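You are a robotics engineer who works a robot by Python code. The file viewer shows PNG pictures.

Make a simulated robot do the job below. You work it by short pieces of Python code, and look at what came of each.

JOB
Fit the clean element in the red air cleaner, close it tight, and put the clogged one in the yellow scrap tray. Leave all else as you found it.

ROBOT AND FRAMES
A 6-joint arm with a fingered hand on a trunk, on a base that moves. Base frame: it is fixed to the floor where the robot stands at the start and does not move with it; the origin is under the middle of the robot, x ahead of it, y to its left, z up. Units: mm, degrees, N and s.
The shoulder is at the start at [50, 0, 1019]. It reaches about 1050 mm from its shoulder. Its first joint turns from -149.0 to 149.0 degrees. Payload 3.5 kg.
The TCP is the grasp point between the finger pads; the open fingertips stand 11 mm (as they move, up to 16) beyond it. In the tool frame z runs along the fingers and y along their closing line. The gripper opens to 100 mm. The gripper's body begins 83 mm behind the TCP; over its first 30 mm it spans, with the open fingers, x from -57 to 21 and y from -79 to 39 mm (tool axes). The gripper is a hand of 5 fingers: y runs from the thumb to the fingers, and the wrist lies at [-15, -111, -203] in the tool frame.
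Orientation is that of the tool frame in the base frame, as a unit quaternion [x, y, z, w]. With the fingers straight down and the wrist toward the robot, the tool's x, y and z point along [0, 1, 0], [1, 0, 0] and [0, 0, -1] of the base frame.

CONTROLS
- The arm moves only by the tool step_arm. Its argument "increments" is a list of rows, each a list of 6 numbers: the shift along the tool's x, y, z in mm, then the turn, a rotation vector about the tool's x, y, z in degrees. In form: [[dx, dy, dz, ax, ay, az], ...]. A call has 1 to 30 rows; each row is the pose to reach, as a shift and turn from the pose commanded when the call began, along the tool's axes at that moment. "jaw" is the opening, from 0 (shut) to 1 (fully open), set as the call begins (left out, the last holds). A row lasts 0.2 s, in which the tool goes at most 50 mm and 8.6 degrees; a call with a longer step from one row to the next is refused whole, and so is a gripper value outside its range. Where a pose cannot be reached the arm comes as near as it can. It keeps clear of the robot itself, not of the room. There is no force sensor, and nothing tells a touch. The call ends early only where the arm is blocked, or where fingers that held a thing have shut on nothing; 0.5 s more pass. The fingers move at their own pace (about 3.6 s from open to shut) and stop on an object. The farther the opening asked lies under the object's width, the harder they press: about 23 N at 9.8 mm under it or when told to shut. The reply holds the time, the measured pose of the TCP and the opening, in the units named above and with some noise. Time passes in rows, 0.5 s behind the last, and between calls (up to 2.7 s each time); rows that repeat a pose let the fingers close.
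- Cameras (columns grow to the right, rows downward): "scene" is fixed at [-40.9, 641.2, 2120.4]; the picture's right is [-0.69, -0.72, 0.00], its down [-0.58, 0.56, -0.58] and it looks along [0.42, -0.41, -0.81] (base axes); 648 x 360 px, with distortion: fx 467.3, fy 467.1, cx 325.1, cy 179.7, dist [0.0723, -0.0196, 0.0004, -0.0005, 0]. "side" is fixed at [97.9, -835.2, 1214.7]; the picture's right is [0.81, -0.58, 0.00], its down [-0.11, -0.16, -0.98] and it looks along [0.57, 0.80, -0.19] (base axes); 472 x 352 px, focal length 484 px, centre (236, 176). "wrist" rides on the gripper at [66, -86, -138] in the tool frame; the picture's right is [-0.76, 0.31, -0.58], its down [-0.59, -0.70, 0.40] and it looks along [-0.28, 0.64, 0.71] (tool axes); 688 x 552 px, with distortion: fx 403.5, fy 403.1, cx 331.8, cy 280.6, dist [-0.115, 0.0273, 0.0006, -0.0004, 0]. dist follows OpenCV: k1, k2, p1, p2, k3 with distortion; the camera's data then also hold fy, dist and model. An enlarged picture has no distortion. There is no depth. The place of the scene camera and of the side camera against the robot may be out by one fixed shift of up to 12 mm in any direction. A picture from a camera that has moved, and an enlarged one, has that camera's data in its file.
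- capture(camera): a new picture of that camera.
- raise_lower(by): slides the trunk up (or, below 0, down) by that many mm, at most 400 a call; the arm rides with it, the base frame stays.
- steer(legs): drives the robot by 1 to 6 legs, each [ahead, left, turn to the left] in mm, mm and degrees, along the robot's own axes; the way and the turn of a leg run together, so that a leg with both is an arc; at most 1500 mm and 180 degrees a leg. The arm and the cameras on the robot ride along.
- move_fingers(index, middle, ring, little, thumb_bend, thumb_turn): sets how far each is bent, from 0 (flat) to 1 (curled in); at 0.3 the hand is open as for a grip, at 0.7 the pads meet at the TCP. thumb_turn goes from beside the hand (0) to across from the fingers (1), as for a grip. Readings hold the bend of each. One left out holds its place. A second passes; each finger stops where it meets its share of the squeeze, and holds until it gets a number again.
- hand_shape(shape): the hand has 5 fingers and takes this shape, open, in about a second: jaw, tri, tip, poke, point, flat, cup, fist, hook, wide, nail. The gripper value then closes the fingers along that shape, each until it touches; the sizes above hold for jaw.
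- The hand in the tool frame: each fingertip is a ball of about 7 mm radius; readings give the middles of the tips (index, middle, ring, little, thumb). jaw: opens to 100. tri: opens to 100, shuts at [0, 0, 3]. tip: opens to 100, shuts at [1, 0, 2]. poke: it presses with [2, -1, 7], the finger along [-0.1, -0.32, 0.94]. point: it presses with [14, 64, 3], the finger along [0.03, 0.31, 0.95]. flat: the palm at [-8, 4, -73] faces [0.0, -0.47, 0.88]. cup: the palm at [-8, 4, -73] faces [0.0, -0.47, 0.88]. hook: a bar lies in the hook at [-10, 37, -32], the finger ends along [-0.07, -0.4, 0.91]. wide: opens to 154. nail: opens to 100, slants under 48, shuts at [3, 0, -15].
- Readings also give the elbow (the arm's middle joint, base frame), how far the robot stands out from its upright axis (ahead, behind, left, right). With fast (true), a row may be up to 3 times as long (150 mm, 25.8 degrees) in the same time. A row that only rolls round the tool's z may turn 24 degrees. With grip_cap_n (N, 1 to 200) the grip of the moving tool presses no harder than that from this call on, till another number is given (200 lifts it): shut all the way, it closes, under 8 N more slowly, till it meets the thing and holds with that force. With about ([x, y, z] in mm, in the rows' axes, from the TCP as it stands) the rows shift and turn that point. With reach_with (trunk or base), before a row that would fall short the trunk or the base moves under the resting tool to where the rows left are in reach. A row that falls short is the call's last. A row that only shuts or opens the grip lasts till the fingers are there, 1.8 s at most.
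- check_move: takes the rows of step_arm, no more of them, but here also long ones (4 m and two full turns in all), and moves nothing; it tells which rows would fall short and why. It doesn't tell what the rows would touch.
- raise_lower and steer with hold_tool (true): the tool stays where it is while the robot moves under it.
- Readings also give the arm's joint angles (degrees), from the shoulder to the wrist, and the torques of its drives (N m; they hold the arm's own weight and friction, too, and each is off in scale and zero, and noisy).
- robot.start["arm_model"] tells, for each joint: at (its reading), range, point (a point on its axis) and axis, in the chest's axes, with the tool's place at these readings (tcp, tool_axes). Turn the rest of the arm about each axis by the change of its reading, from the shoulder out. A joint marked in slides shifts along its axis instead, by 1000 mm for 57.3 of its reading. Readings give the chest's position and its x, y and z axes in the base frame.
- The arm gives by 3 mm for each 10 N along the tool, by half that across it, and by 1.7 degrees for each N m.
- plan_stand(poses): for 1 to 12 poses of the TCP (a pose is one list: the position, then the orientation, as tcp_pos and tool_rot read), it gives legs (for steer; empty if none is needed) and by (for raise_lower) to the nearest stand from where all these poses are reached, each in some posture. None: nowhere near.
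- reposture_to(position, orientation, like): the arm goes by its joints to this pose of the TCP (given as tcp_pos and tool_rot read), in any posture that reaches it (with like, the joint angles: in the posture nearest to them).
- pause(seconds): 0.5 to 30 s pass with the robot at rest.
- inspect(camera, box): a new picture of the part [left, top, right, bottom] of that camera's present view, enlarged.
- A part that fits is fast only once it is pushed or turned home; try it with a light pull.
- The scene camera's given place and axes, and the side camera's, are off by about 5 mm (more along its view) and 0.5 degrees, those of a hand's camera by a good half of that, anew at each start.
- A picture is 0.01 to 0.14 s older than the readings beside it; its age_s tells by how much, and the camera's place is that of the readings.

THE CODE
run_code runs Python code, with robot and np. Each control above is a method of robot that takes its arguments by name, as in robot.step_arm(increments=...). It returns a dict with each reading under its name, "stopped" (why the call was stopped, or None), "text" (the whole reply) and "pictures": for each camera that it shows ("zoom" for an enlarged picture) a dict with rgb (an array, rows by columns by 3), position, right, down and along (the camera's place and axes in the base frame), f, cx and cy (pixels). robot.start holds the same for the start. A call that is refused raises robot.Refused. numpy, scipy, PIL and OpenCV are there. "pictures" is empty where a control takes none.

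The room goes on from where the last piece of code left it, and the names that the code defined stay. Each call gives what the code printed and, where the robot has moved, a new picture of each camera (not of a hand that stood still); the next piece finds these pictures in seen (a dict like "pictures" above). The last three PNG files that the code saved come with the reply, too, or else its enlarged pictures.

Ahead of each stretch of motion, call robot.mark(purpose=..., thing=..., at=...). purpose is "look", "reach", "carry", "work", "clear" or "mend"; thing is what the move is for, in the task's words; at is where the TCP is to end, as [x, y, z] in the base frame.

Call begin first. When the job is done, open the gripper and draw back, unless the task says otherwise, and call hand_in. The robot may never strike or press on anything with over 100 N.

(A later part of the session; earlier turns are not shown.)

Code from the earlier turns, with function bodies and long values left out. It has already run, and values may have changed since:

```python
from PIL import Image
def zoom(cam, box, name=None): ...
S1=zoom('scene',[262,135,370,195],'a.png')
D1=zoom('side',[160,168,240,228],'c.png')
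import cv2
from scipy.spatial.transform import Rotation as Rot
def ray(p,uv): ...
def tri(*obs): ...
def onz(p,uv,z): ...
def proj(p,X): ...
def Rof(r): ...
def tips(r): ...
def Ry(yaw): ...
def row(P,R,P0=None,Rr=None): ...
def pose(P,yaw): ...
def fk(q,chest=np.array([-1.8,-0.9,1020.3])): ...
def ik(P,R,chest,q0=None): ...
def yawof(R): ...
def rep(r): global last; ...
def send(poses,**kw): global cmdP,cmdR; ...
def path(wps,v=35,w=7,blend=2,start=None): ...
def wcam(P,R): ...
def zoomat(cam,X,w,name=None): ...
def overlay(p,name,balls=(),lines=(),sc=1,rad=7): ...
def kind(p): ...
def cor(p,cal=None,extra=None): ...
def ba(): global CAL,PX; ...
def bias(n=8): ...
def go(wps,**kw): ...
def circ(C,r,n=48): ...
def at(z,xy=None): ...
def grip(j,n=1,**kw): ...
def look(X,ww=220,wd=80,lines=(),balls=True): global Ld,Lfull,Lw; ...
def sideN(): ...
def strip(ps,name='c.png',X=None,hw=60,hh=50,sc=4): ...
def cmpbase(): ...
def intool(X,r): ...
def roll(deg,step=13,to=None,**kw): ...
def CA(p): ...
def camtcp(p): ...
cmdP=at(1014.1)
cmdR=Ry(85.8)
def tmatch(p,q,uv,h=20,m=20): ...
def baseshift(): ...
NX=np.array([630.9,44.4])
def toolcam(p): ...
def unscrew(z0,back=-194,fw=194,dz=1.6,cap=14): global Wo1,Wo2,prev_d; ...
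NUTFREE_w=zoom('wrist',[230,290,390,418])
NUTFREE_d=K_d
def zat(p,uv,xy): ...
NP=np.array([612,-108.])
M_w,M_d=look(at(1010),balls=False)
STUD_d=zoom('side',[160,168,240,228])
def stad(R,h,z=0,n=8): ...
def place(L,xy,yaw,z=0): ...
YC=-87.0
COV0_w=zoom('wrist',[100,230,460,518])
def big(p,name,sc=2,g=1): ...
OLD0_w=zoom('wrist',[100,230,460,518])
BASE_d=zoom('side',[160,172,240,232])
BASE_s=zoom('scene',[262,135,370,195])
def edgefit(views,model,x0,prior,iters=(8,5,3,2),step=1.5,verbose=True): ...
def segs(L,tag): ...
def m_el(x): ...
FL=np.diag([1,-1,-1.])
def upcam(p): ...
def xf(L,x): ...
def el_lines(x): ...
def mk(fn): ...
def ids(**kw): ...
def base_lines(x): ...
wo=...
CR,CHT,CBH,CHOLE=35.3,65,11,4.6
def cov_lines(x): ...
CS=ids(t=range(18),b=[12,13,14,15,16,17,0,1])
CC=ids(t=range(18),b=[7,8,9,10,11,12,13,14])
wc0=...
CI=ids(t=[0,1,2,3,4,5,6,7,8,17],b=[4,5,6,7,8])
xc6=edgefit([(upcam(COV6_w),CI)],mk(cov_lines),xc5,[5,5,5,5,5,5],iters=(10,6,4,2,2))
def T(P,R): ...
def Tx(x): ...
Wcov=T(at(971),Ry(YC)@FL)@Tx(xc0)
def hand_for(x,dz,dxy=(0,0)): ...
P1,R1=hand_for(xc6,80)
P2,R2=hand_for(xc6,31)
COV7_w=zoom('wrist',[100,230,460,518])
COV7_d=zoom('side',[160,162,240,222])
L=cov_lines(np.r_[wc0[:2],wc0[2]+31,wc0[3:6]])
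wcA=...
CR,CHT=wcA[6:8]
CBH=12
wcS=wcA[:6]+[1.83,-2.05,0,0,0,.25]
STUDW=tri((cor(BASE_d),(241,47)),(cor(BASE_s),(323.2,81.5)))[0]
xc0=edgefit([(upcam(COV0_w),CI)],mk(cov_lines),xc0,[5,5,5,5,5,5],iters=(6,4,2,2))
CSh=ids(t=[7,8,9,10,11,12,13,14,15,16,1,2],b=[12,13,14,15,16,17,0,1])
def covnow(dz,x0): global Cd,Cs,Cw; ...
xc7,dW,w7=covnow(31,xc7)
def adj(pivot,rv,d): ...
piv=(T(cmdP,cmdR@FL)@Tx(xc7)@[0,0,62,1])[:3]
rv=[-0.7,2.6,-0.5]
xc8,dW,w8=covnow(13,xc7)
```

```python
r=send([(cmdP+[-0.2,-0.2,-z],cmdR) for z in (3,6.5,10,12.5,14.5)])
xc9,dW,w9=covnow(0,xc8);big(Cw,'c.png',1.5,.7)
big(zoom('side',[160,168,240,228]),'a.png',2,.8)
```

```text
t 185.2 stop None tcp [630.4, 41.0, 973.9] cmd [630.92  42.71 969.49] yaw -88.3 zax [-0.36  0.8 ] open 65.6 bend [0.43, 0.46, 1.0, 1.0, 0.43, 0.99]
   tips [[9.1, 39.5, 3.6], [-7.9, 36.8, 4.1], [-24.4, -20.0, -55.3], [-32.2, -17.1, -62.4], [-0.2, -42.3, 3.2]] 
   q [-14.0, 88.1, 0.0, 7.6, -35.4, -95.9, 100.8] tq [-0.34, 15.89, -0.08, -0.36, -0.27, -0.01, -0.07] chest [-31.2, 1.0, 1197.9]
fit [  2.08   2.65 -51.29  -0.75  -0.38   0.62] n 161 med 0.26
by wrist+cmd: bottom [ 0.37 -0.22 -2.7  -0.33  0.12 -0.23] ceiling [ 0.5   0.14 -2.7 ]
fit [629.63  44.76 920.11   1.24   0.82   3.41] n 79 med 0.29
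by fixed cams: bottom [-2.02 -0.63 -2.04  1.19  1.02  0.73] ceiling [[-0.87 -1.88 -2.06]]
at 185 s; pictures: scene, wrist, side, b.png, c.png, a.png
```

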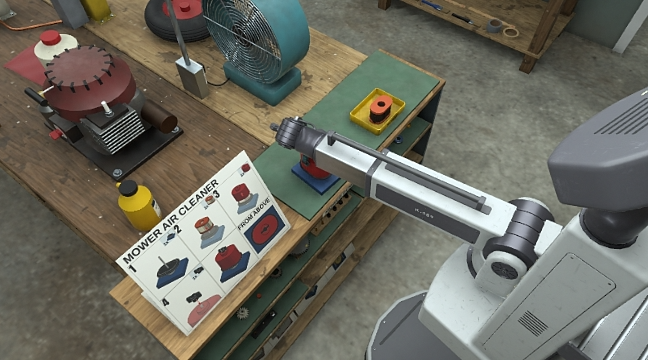

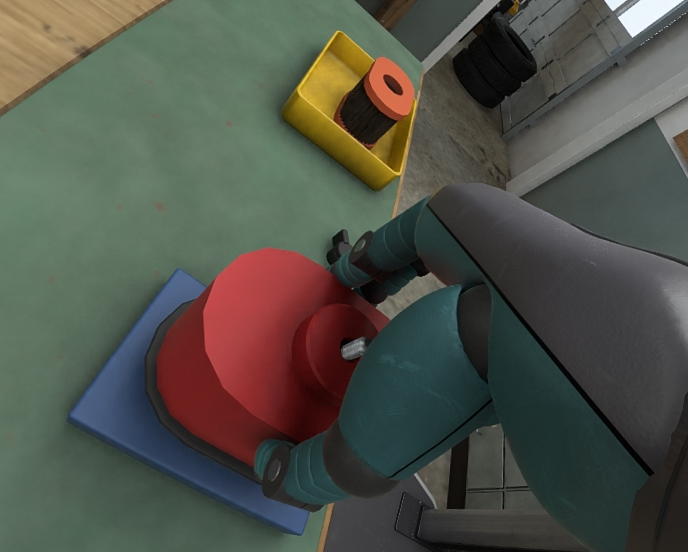

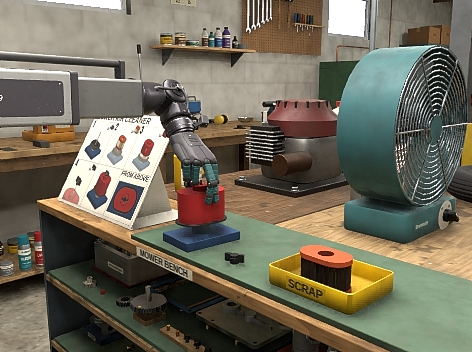

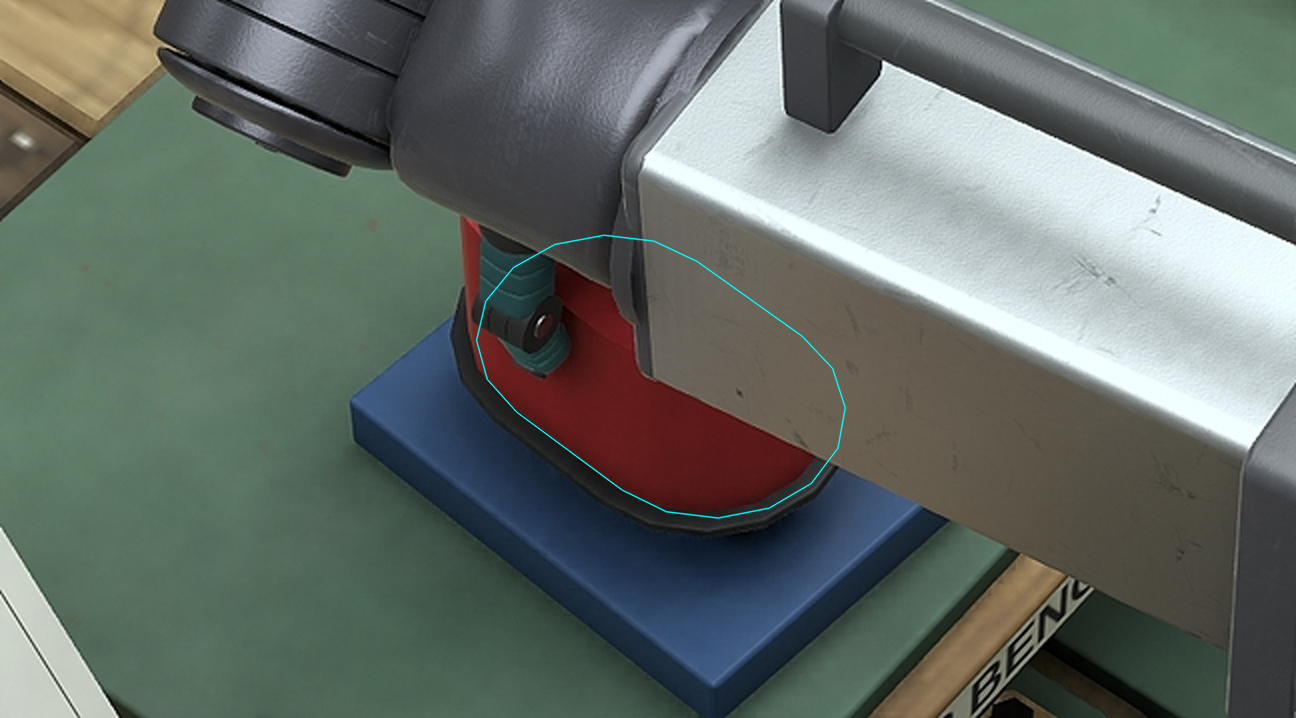

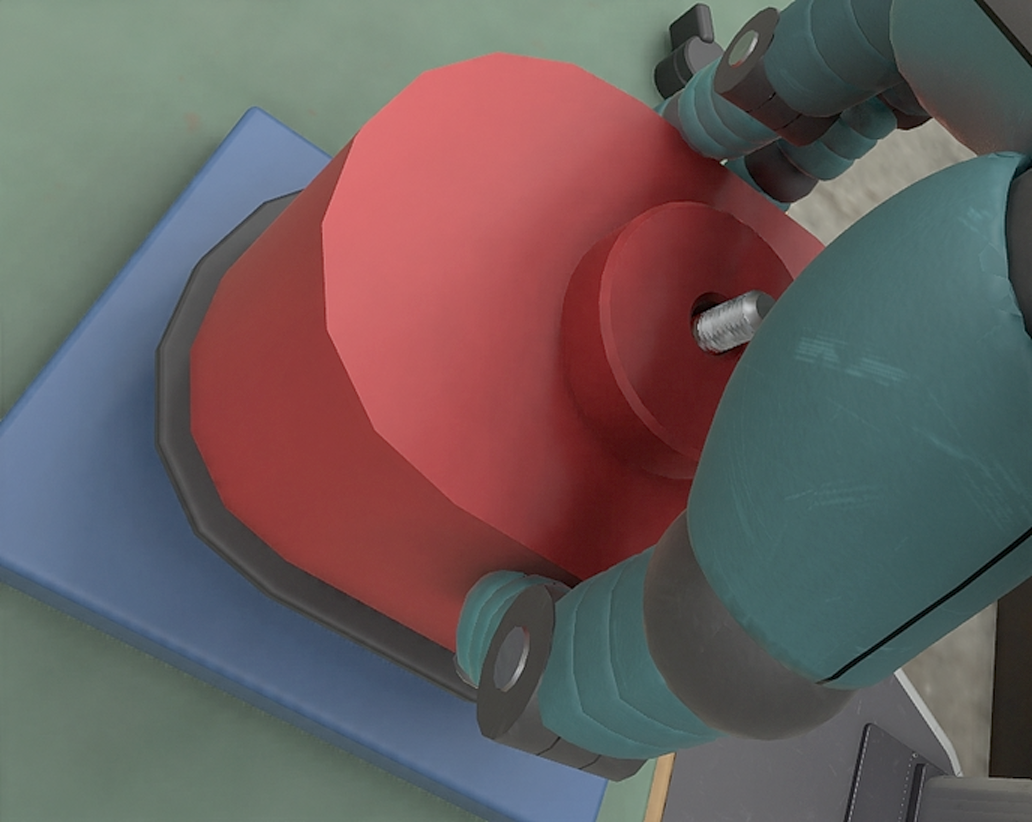

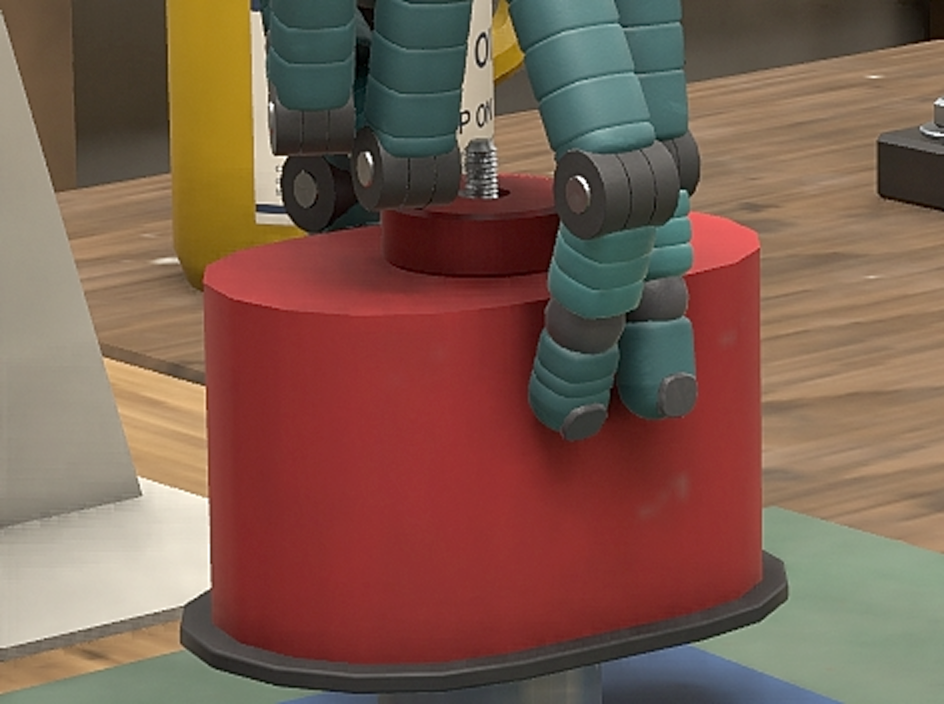

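```python
a=onz(cor(BASE_s),(1114/2,124/2),892.3);b=onz(cor(BASE_s),(1088/2,222/2),892.3);c=onz(cor(BASE_s),(1102/2,172/2),890.8)
print('nut by scene',c,np.degrees(np.arctan2(*(a-b)[[1,0]]))+90)
YN=round(float(np.degrees(np.arctan2(*(a-b)[[1,0]]))+90),1)
robot.mark(purpose='clear',thing='red cover of the air cleaner',at=at(1030).tolist())
r=grip(0.86,1)
r=go([(at(1012),-87)],v=22,blend=.8)
robot.mark(purpose='reach',thing='wing nut',at=at(886,NP).tolist())
wps=[(at(1033),-80,22),(at(1033,[622,-30]),-35),(at(975,NP),YN-15),(at(912,NP),YN,26)]
ps=path(wps,v=32,w=8.3,blend=1.2);print(len(ps),robot.check_move(increments=[row(*p) for p in ps])['text'][:100])
r=send(ps,jaw=0.36)
N1_w=zoom('wrist',[210,300,370,428]);N1_d=zoomat('side',at(890,NP),80);N1_s=zoom('scene',[262,135,370,195])
big(N1_w,'a.png',1.5,.7);big(N1_d,'b.png',2,.7);big(N1_s,'c.png',2,.8)
```

```text
nut by scene [ 609.93 -108.96  890.8 ] 32.27321601191685
t 186.7 stop None tcp [631.3, 40.4, 971.7] cmd [630.92  42.71 969.49] yaw -88.3 zax [-0.35  0.68] open 78.9 bend [0.37, 0.36, 0.95, 0.98, 0.35, 0.99]
   tips [[9.0, 49.8, 0.6], [-8.6, 50.1, 3.1], [-22.3, -16.6, -42.7], [-31.5, -16.7, -51.7], [0.2, -50.8, 1.7]] 
   q [-14.0, 87.9, 0.0, 7.6, -35.4, -95.8, 100.9] tq [-0.01, 18.48, -0.06, -0.68, -0.84, -0.03, -0.02] chest [-30.9, 1.1, 1197.8]
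t 187.8 stop None tcp [630.8, 42.4, 1013.7] cmd [ 630.9   44.4 1012. ] yaw -87.1 zax [-0.23 -0.12] open 85.4 bend [0.35, 0.36, 0.94, 0.96, 0.35, 0.99]
   tips [[9.0, 50.5, 2.0], [-8.6, 50.1, 3.1], [-23.3, -16.9, -40.7], [-32.6, -15.1, -47.6], [0.2, -50.8, 1.7]] 
   q [-14.4, 91.8, 0.0, 7.5, -36.5, -98.6, 98.1] tq [0.19, 17.51, 0.03, 1.39, -0.89, -0.02, -0.01] chest [-30.9, 1.1, 1197.8]
17 every row is in reach
fingertips at the last pose, as now bent (base frame): [[648.0, -75.0, 912.0],
t 191.6 stop None tcp [611.6, -110.9, 915.0] cmd [ 612. -108.  912.] yaw 31.9 zax [0.16 0.04] open 35.9 bend [0.56, 0.56, 0.94, 0.96, 0.55, 1.0]
   tips [[9.2, 24.5, 4.3], [-8.5, 24.9, 4.2], [-24.1, -16.8, -40.8], [-32.6, -15.1, -47.6], [0.0, -25.9, 2.4]] 
   q [19.9, 81.3, 0.0, 3.6, 33.1, -60.5, -63.1] tq [0.45, 16.52, 0.02, -3.31, 0.49, 0.38, 0.05] chest [-31.1, -0.1, 1198.7]
at 192 s; pictures: scene, wrist, side, a.png, b.png, c.png
```

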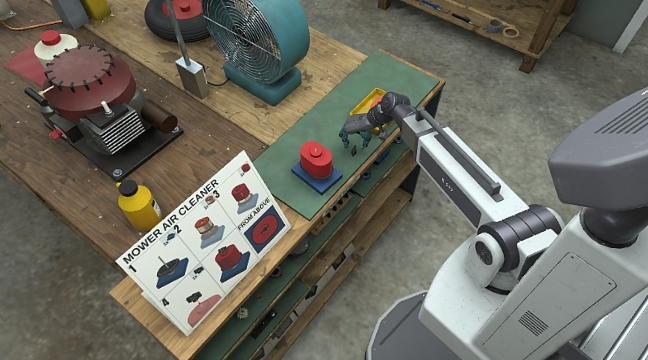

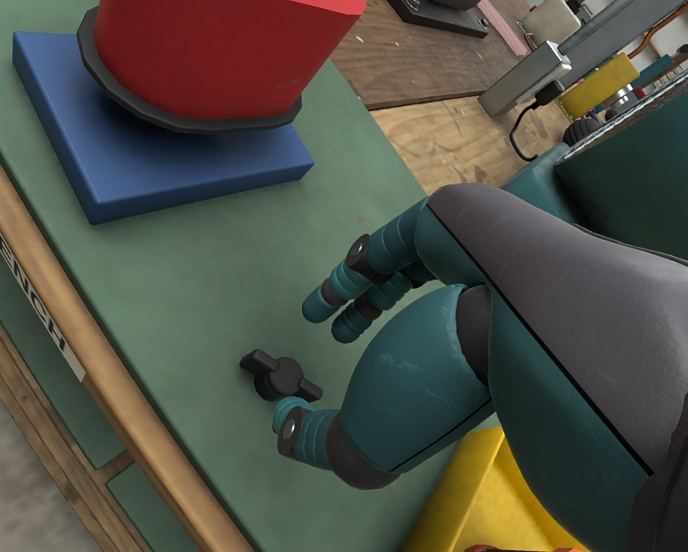

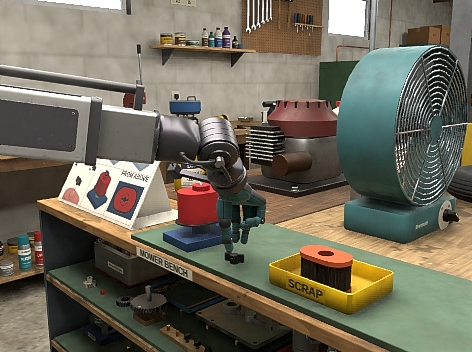

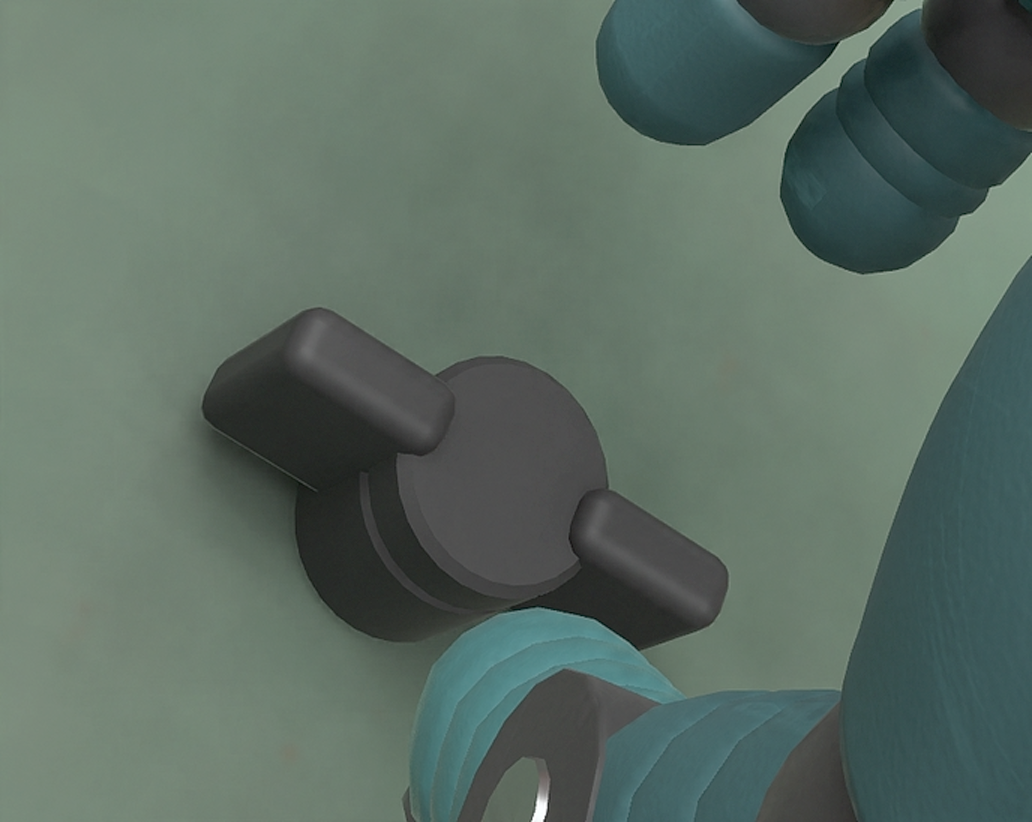

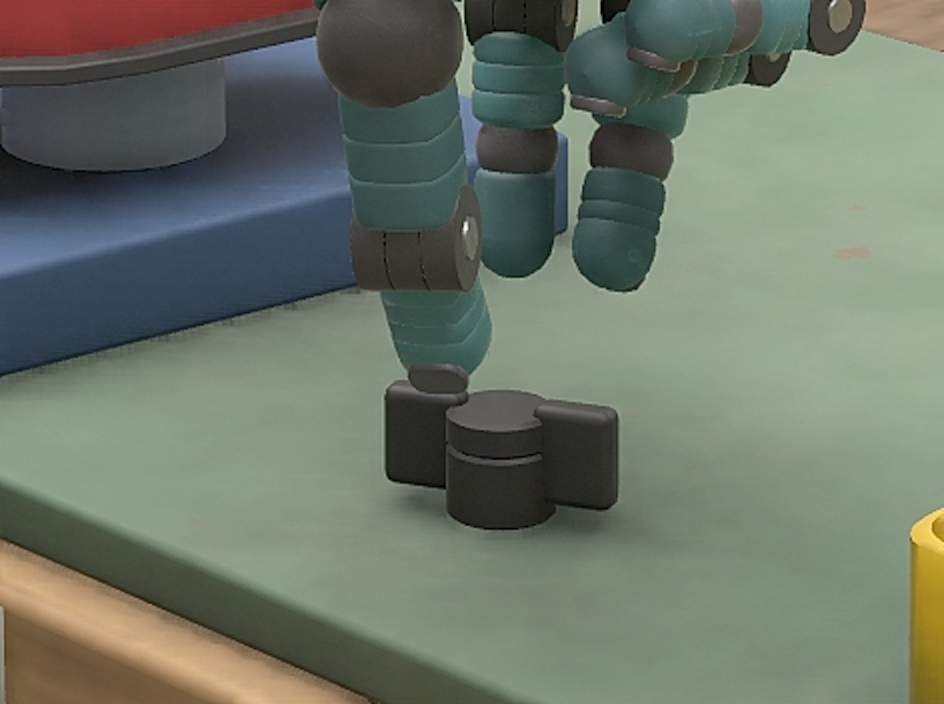

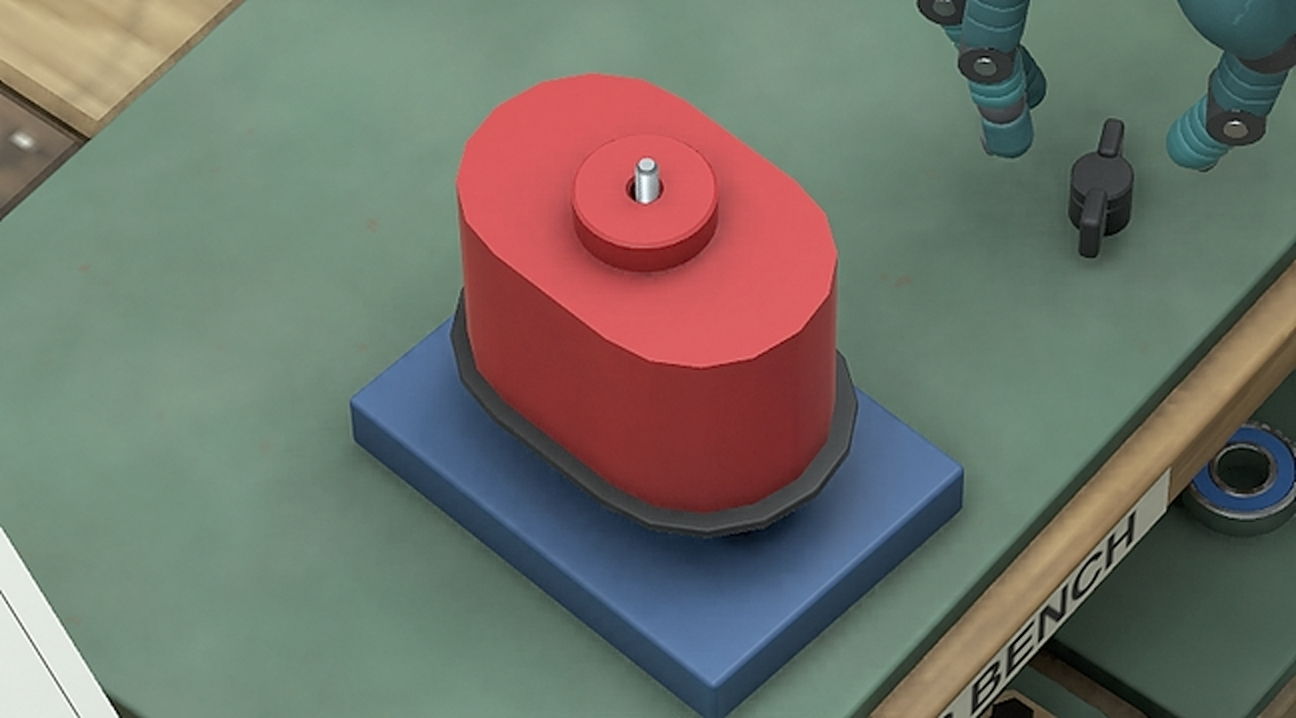

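```python
h=onz(upcam(N1_w),(506/1.5,471/1.5),-22.9);print('hub in hand frame',h,'ref',onz(upcam(NUTFREE_w),(406,289),4.6))
d=(cmdR@FL@np.r_[h[:2],0])[:2];d=np.clip(d,-2,2);NP2=NP+d;print(NP2)
r=go([(at(884.6,NP2),YN)],v=13,blend=1,jaw=0.26)
N2_w=zoom('wrist',[230,290,390,418])
r=grip(0,1,grip_cap_n=14)
N3_w=zoom('wrist',[230,290,390,418]);N3_d=zoomat('side',at(890,NP),80)
def wstrip(ps,name='a.png'): Image.fromarray(np.hstack([(255*(p['rgb'][60:480,160:560]/255.)**.6).astype(np.uint8) for p in ps])).save(name)
wstrip([NUTFREE_w,N2_w,N3_w]);big(N3_d,'b.png',2,.7)
```

```text
hub in hand frame [  2.04   2.04 -22.9 ] ref [0.64 0.65 4.6 ]
[ 610.   -107.37]
t 193.4 stop None tcp [609.2, -108.2, 886.5] cmd [ 610.   -107.37  884.6 ] yaw 31.8 zax [ 0.1  -0.06] open 25.0 bend [0.6, 0.6, 0.94, 0.96, 0.6, 1.0]
   tips [[8.7, 20.2, 4.3], [-8.7, 19.8, 3.9], [-24.5, -15.7, -40.7], [-32.6, -15.1, -47.6], [0.0, -20.8, 2.8]] 
   q [19.8, 78.4, 0.0, 3.7, 33.9, -58.0, -64.7] tq [-0.16, 16.3, -0.01, -5.39, 0.52, 0.46, 0.01] chest [-31.1, 0.0, 1198.7]
t 194.9 stop None tcp [609.2, -108.3, 886.5] cmd [ 610.   -107.37  884.6 ] yaw 31.8 zax [0.16 0.04] open 13.1 bend [0.67, 0.64, 0.97, 1.0, 0.66, 1.0]
   tips [[9.6, 12.0, 2.8], [-8.9, 13.1, 3.4], [-23.3, -18.1, -45.9], [-31.3, -16.5, -55.6], [1.0, -10.2, 2.6]] 
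   q [19.8, 78.4, 0.0, 3.7, 33.9, -58.0, -64.7] tq [-0.08, 16.67, -0.06, -5.16, 0.55, 0.46, 0.01] chest [-31.1, 0.0, 1198.7]
at 195 s; pictures: scene, wrist, side, a.png, b.png
```

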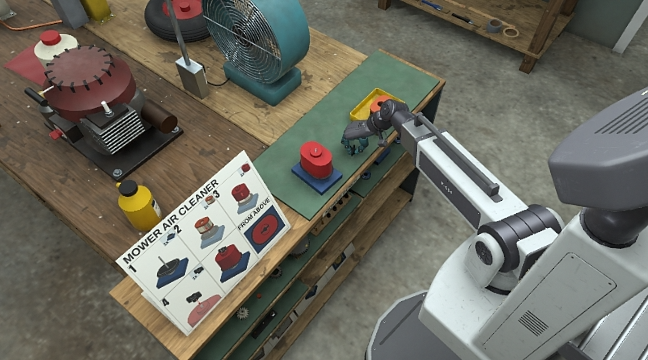

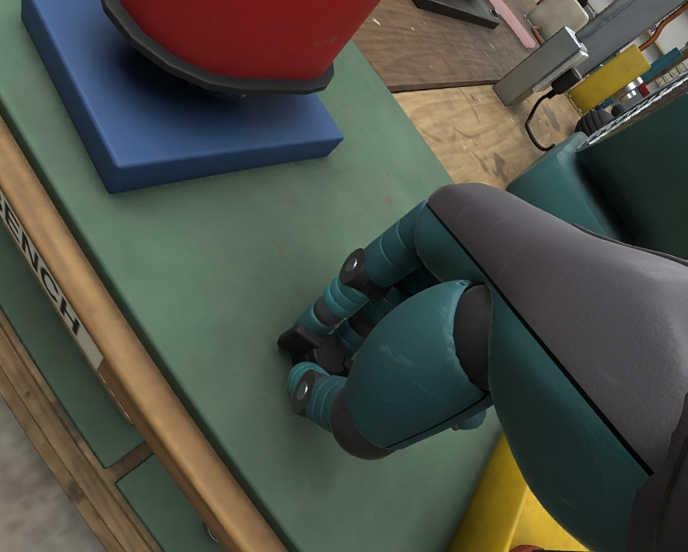

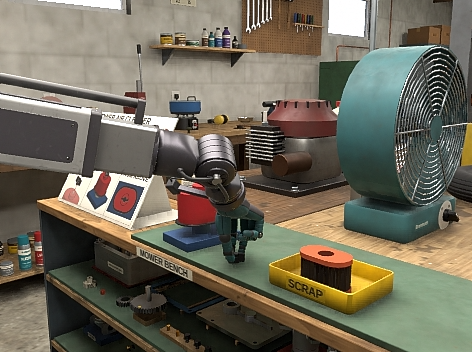

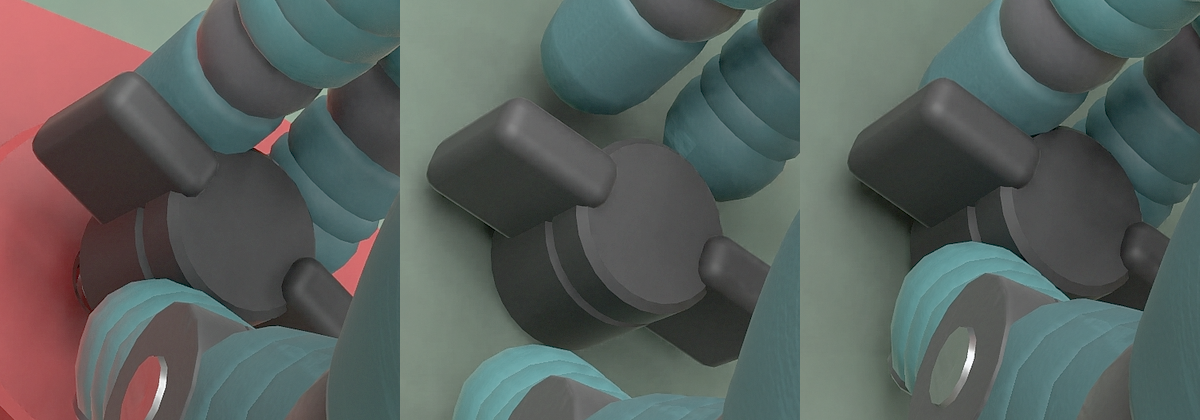

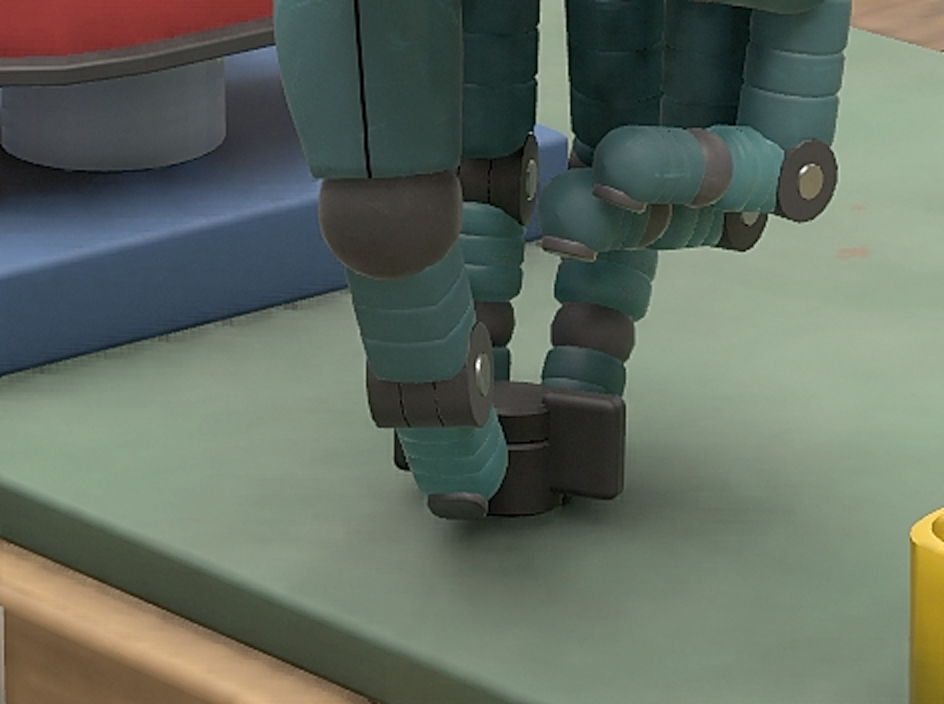

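```python
Y0=70
off=(Ry(Y0)@np.array([0,2.6,0]))[:2];XN=NX-off
robot.mark(purpose='carry',thing='wing nut',at=at(1016,XN).tolist())
wps=[(at(896,NP2),YN,10),(at(985,NP2),45,28),(at(1038,[620,-35]),60),(at(1036,XN),Y0,26),(at(1025,XN),Y0,10)]
ps=path(wps,v=32,w=8.3,blend=1.2);print(len(ps),robot.check_move(increments=[row(*p) for p in ps])['text'][:100])
r=send(ps)
def nutlook():
    global Nw,Nd,Ns
    Nw=zoom('wrist',[230,290,390,418]);Nd=zoomat('side',at(1010),80);Ns=zoom('scene',[262,115,370,175])
    big(Nw,'a.png',1.5,.6);strip([M_d,Nd],'b.png',X=at(1018),hh=80)
    u=proj(cor(Ns),STUDW)[0];M=np.array([[1/7,0,u[0]-60],[0,1/7,u[1]-70]])
    im=cv2.warpAffine(Ns['rgb'],M,(840,770),flags=cv2.INTER_CUBIC|cv2.WARP_INVERSE_MAP);Image.fromarray((255*(im/255.)**.6).astype(np.uint8)).save('c.png')
nutlook()
```

```text
13 every row is in reach
fingertips at the last pose, as now bent (base frame): [[625.0, 55.0, 1024.0],
t 197.9 stop None tcp [629.2, 41.3, 1026.5] cmd [ 630.01   41.96 1025.  ] yaw 69.6 zax [0.04 0.23] open 13.0 bend [0.68, 0.65, 1.0, 1.0, 0.67, 1.0]
   tips [[7.6, 10.9, 2.6], [-10.1, 14.2, 4.2], [-23.1, -19.8, -54.7], [-32.4, -17.0, -62.9], [-1.3, -10.4, 2.4]] 
   q [6.8, 93.0, 0.0, 6.3, 36.2, -84.4, -77.3] tq [0.36, 17.91, 0.03, 1.48, 0.78, 0.3, -0.04] chest [-31.0, 0.3, 1198.7]
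at 198 s; pictures: scene, wrist, side, a.png, b.png, c.png
```

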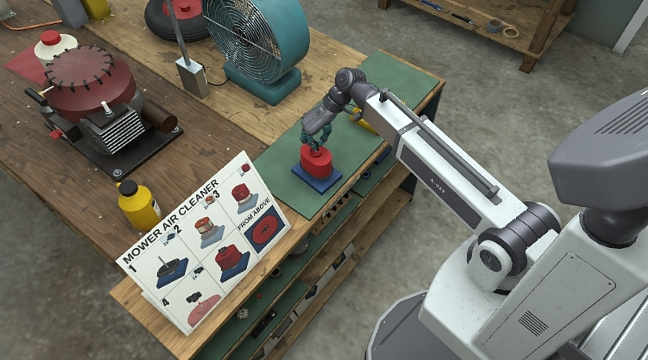

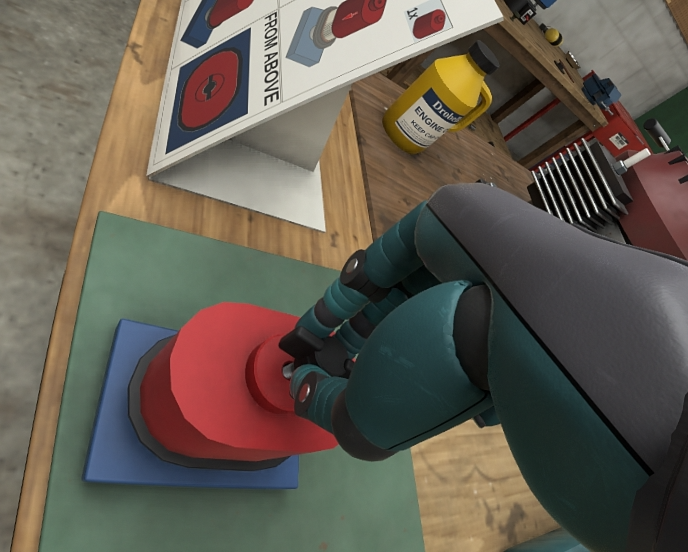

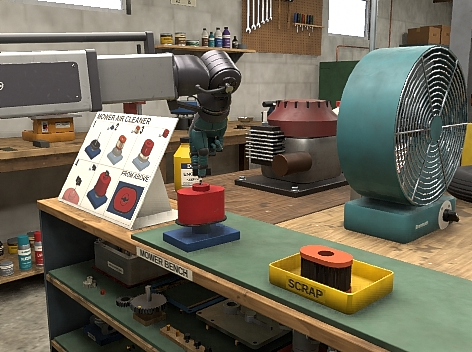

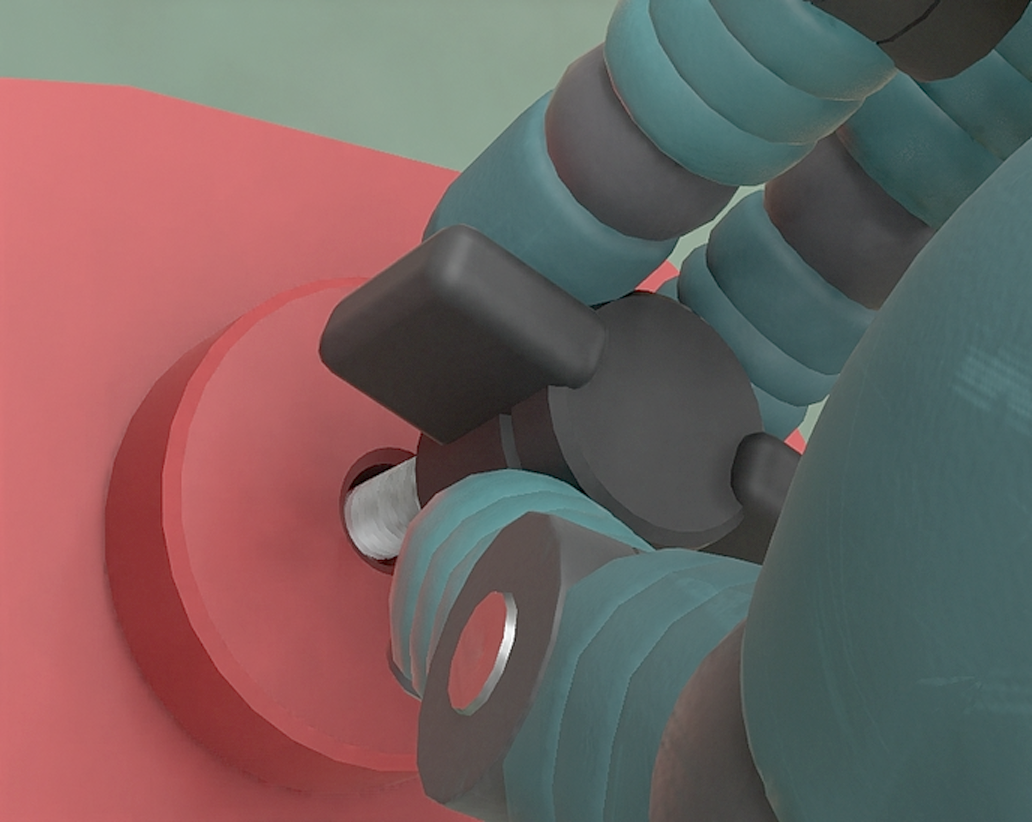

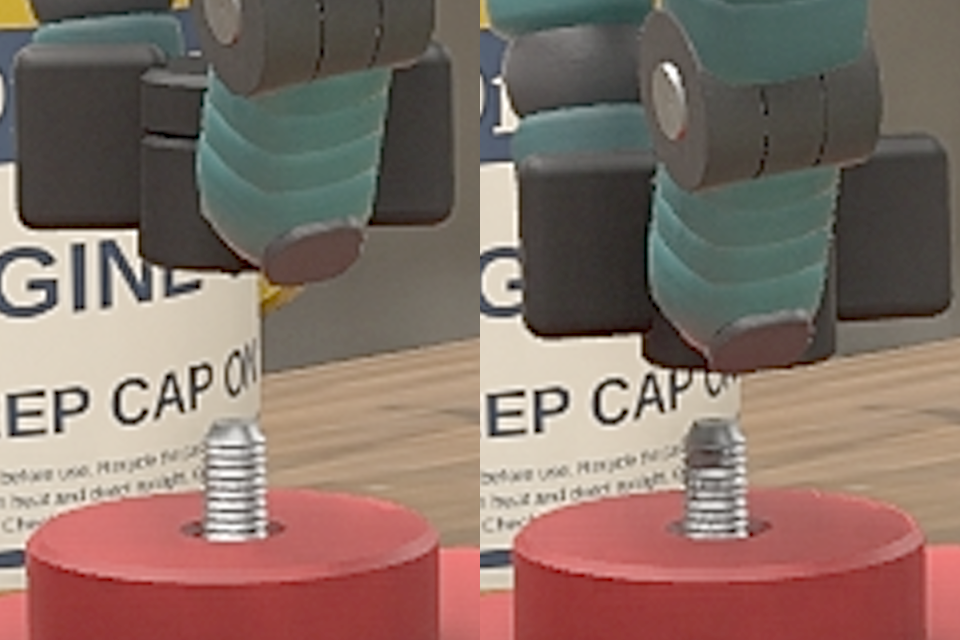

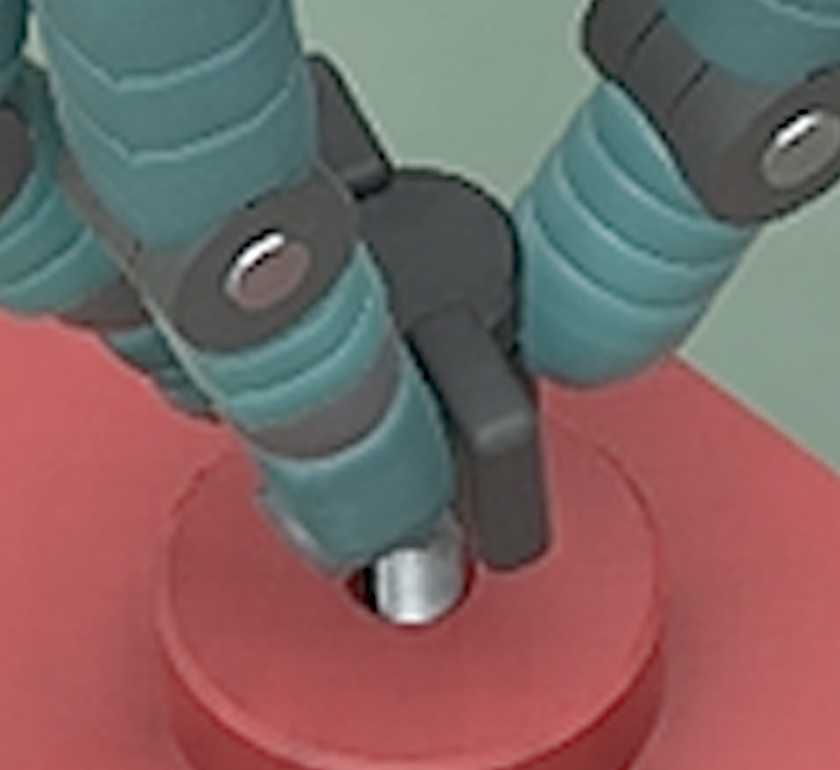

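```python
# silhouette model of the nut: two rounded wings and a hub, fitted to grey-pixel masks
def nut_sdf(p,x,pix,dims):
    L,t,z0,z1,rr,hr,hh=dims;out=[]
    from scipy.spatial import ConvexHull
    sph=np.array([[np.cos(a)*np.cos(b),np.sin(a)*np.cos(b),np.sin(b)] for a in np.arange(0,6.28,.5236) for b in (-1.57,-1.05,-.52,0,.52,1.05,1.57)])
    parts=[]
    for s in (1,-1):
        core=np.array([[s*a,b,c] for a in (6.2+rr,L-rr) for b in (-t+rr,t-rr) for c in (z0+rr,z1-rr)])
        parts.append((core[:,None]+rr*sph[None]).reshape(-1,3))
    parts.append(np.vstack([circ([0,0,0],hr-.4,32),circ([0,0,.4],hr,32),circ([0,0,hh-.6],hr,32),circ([0,0,hh],hr-.6,32)]))
    for P in parts:
        h=ConvexHull(proj(p,xf(P,x)));out.append((pix@h.equations[:,:2].T+h.equations[:,2]).max(1))
    return np.min(out,0)
def nut_edge(p):
    im=cv2.GaussianBlur(p['rgb'].astype(np.float32),(0,0),.8)+2;r,g,b=im[...,0],im[...,1],im[...,2]
    return (r/g>.88)&(r/g<2.0)&(im.max(2)<75)
from scipy import ndimage as ndi
def nut_pix(p,seed):
    m=ndi.binary_opening(nut_edge(p),iterations=2);lab,_=ndi.label(m);m=ndi.binary_fill_holes(lab==lab[seed[1],seed[0]])
    return m
ims=[]
for p in (N2_w,Nw):
    m=nut_pix(p,(420,280));im=(255*(p['rgb']/255.)**.6).astype(np.uint8);im[m^ndi.binary_erosion(m)]=[255,255,0]
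    ims.append(cv2.resize(im[120:440,170:550],None,fx=2,fy=2,interpolation=cv2.INTER_CUBIC))
Image.fromarray(np.hstack(ims)).save('a.png')
```

```text
at 198 s; pictures: a.png
```

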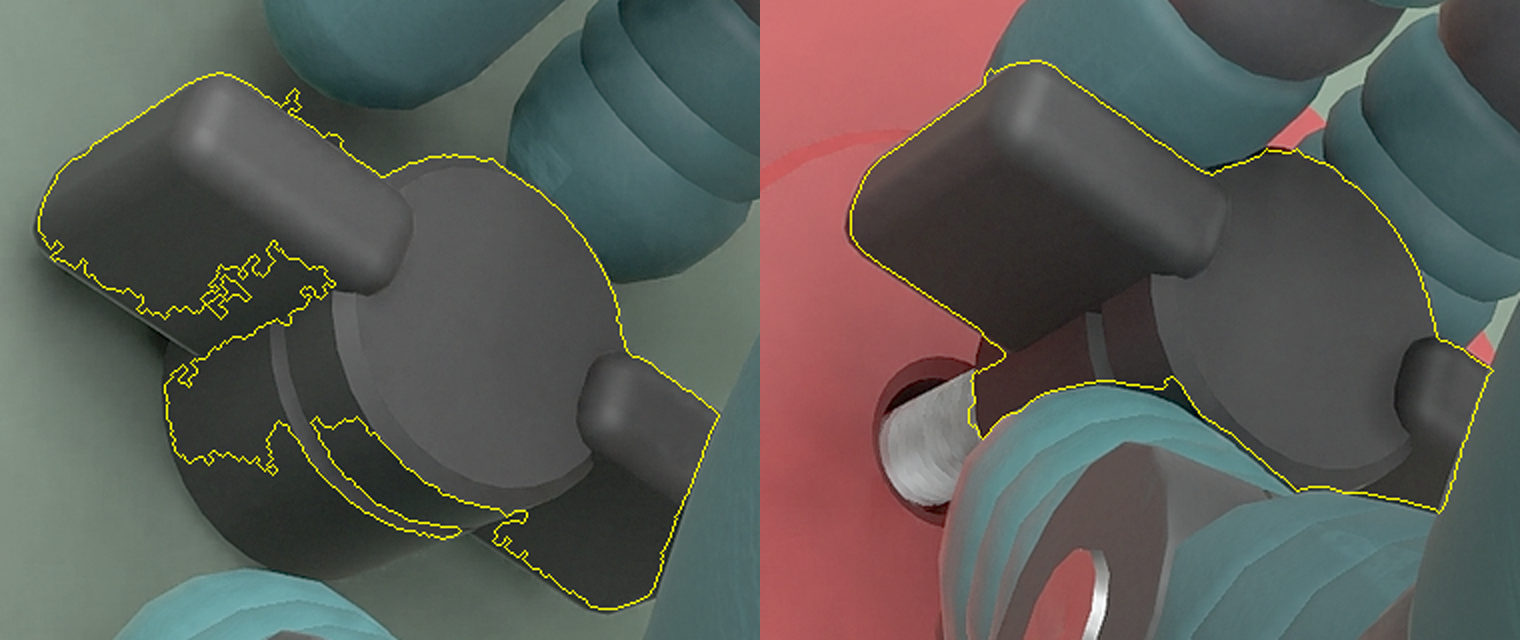

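```python
for zt_ in (5.5,):
  for gap in (34.3,34.8,35.3):
    hN=onz(upcam(Nw),(438.5,276),zt_);sN=onz(upcam(Nw),(255.5,341),zt_-gap);print(gap,hN,sN,(cmdR@FL@(hN-sN))[:2])
# same measure in the reference taken just after unscrewing
u=proj(cor(Ns),STUDW)[0];us=(u[0]-60+415/7,u[1]-70+256/7)
u=proj(cor(Nd),at(1018))[0];k=Nd['f']/2837;ud=(u[0]-60*k+(732.5-480)/4*k,u[1]-80*k+162/4*k)
X,e=tri((cor(Ns),us),(cor(Nd),ud));print(X-STUDW,e)
```

```text
34.3 [-1.78 -2.19  5.5 ] [  0.05  -3.09 -28.8 ] [ 1.41 -1.47]
34.8 [-1.78 -2.19  5.5 ] [ -0.14  -3.35 -29.3 ] [ 1.14 -1.65]
35.3 [-1.78 -2.19  5.5 ] [ -0.34  -3.62 -29.8 ] [ 0.87 -1.83]
[ 1.13 -1.31 24.55] [0.1, 0.1]
at 198 s; pictures: none, as the robot has not moved
```

```python
U=cmdR@FL;hubT=np.array([-1.78,-2.19,5.5]);piv=cmdP+U@hubT;rv=U@np.array([-2.5,-0.9,0])
r=send([adj(piv,rv,[-1.3,1.45,-z]) for z in (2.5,5.5)])
nutlook()
```

```text
t 198.8 stop None tcp [626.9, 43.6, 1021.2] cmd [ 628.71   43.66 1019.44] yaw 69.7 zax [0.01 2.67] open 13.0 bend [0.68, 0.65, 1.0, 1.0, 0.67, 1.0]
   tips [[7.6, 10.9, 2.6], [-10.1, 14.2, 4.2], [-23.1, -19.8, -54.7], [-32.4, -17.0, -62.9], [-1.3, -10.4, 2.4]] 
   q [7.4, 91.9, 0.0, 6.3, 38.8, -84.1, -78.2] tq [-0.03, 18.05, -0.05, 1.42, 0.69, 0.2, 0.0] chest [-31.0, 0.3, 1198.7]
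at 199 s; pictures: scene, wrist, side, a.png, b.png, c.png
```

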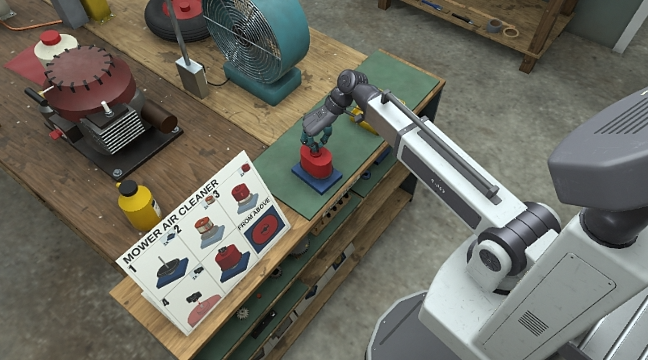

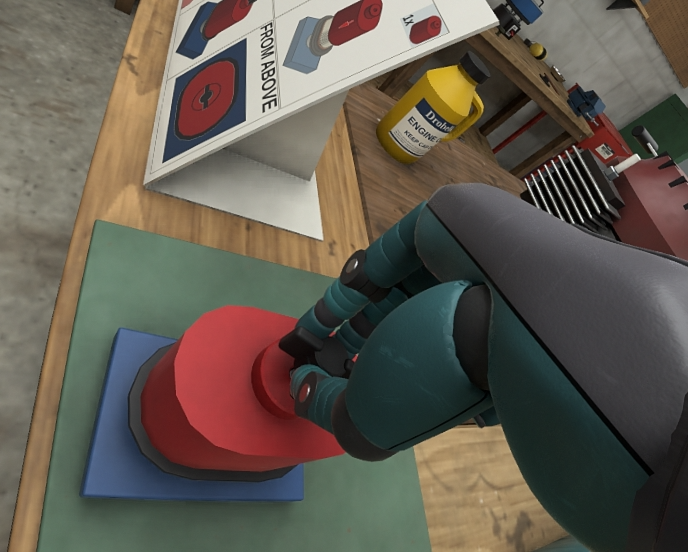

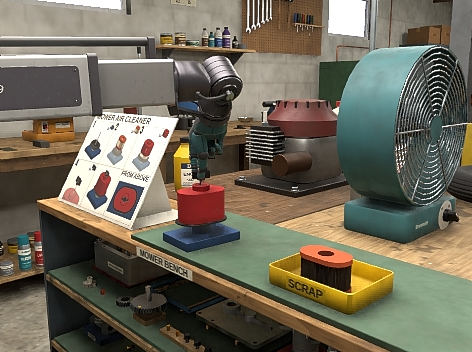

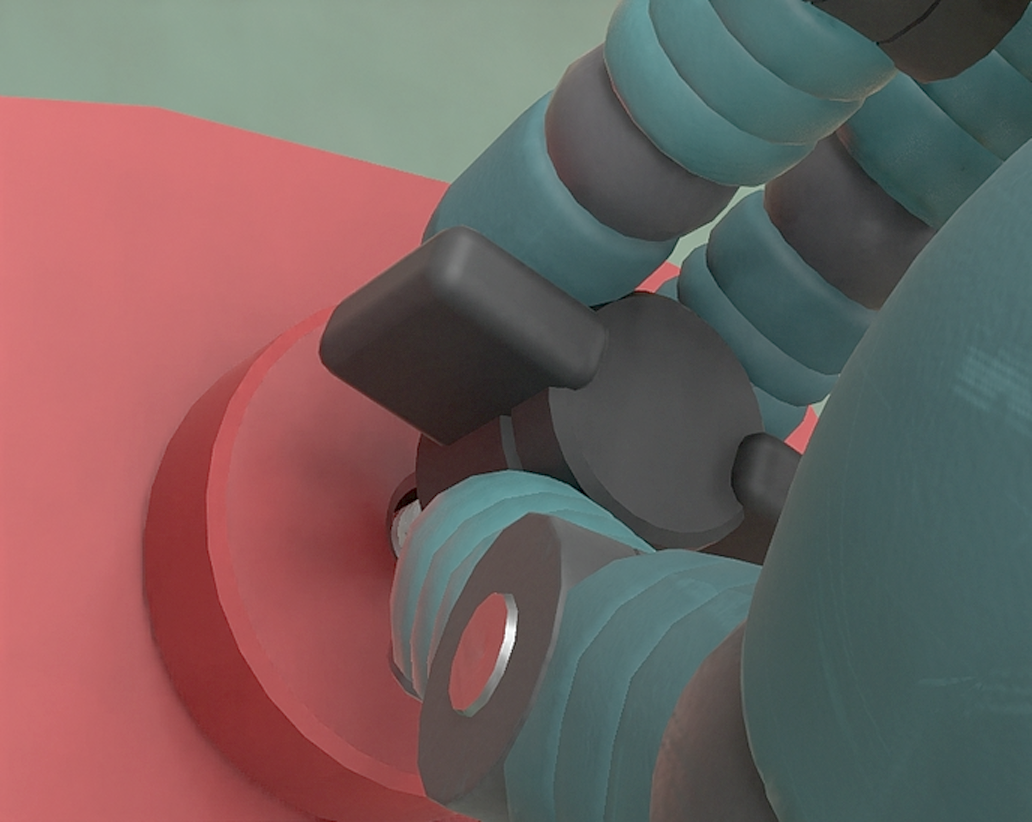

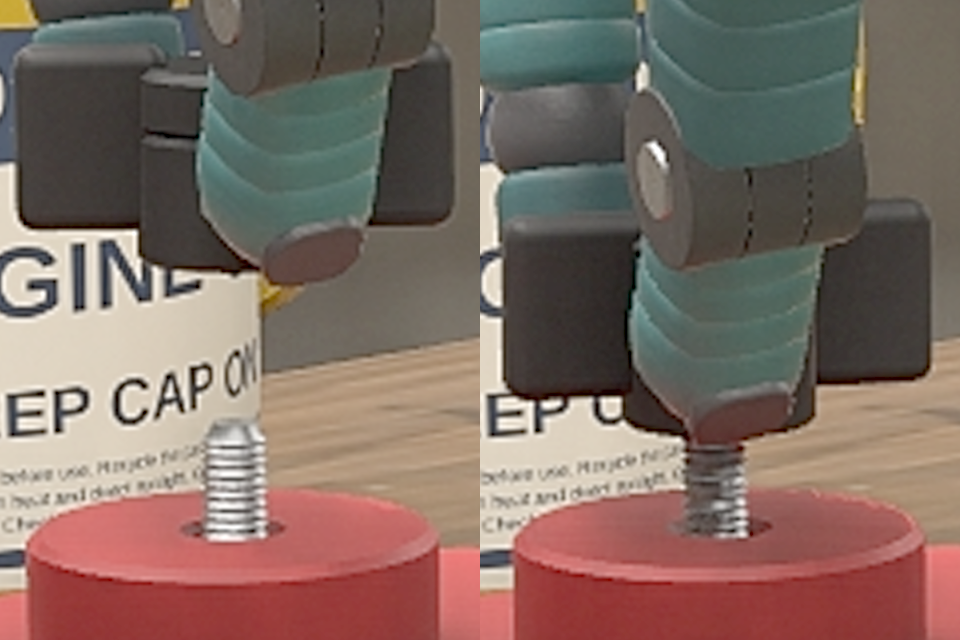

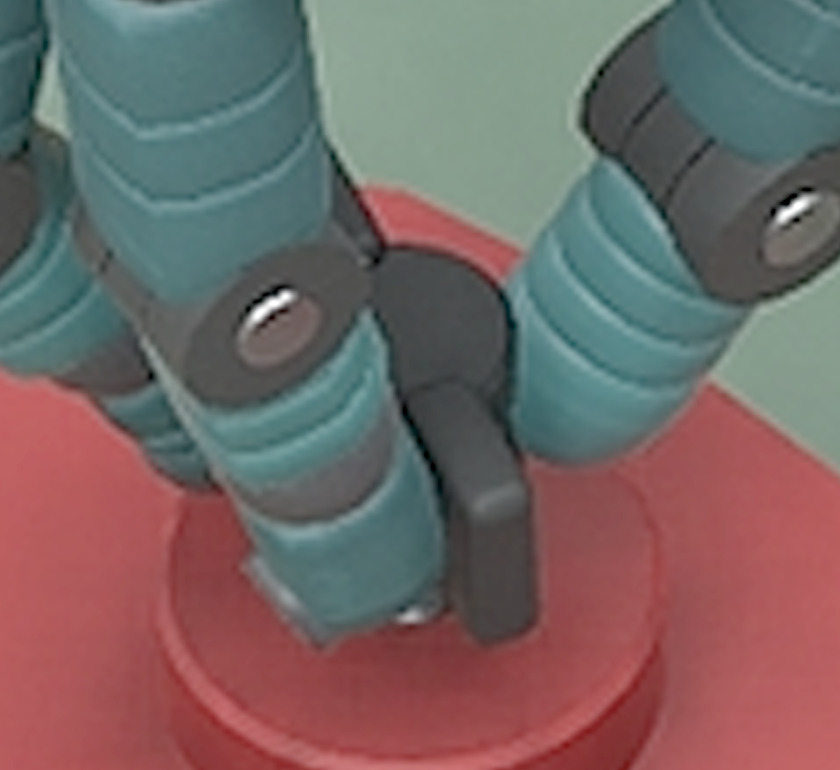

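```python
r=send([(cmdP+[-0.95,-0.6,-z],cmdR) for z in (0.3,2.2,4.5,6.8)])
nutlook();strip([NUTFREE_d,Nd],'b.png',X=at(1012),hh=70)
```

```text
t 199.9 stop None tcp [626.9, 44.1, 1015.9] cmd [ 627.76   43.06 1012.64] yaw 69.7 zax [0.01 2.67] open 13.0 bend [0.68, 0.65, 1.0, 1.0, 0.67, 1.0]
   tips [[7.6, 10.9, 2.6], [-10.2, 13.0, 3.1], [-23.1, -19.8, -54.7], [-32.4, -17.0, -62.9], [-1.3, -10.4, 2.4]] 
   q [7.5, 91.4, 0.0, 6.2, 38.9, -83.8, -78.6] tq [0.71, 16.45, 0.03, 2.0, 0.14, 0.37, -0.08] chest [-31.3, 0.4, 1198.8]
at 200 s; pictures: scene, wrist, side, a.png, c.png, b.png
```

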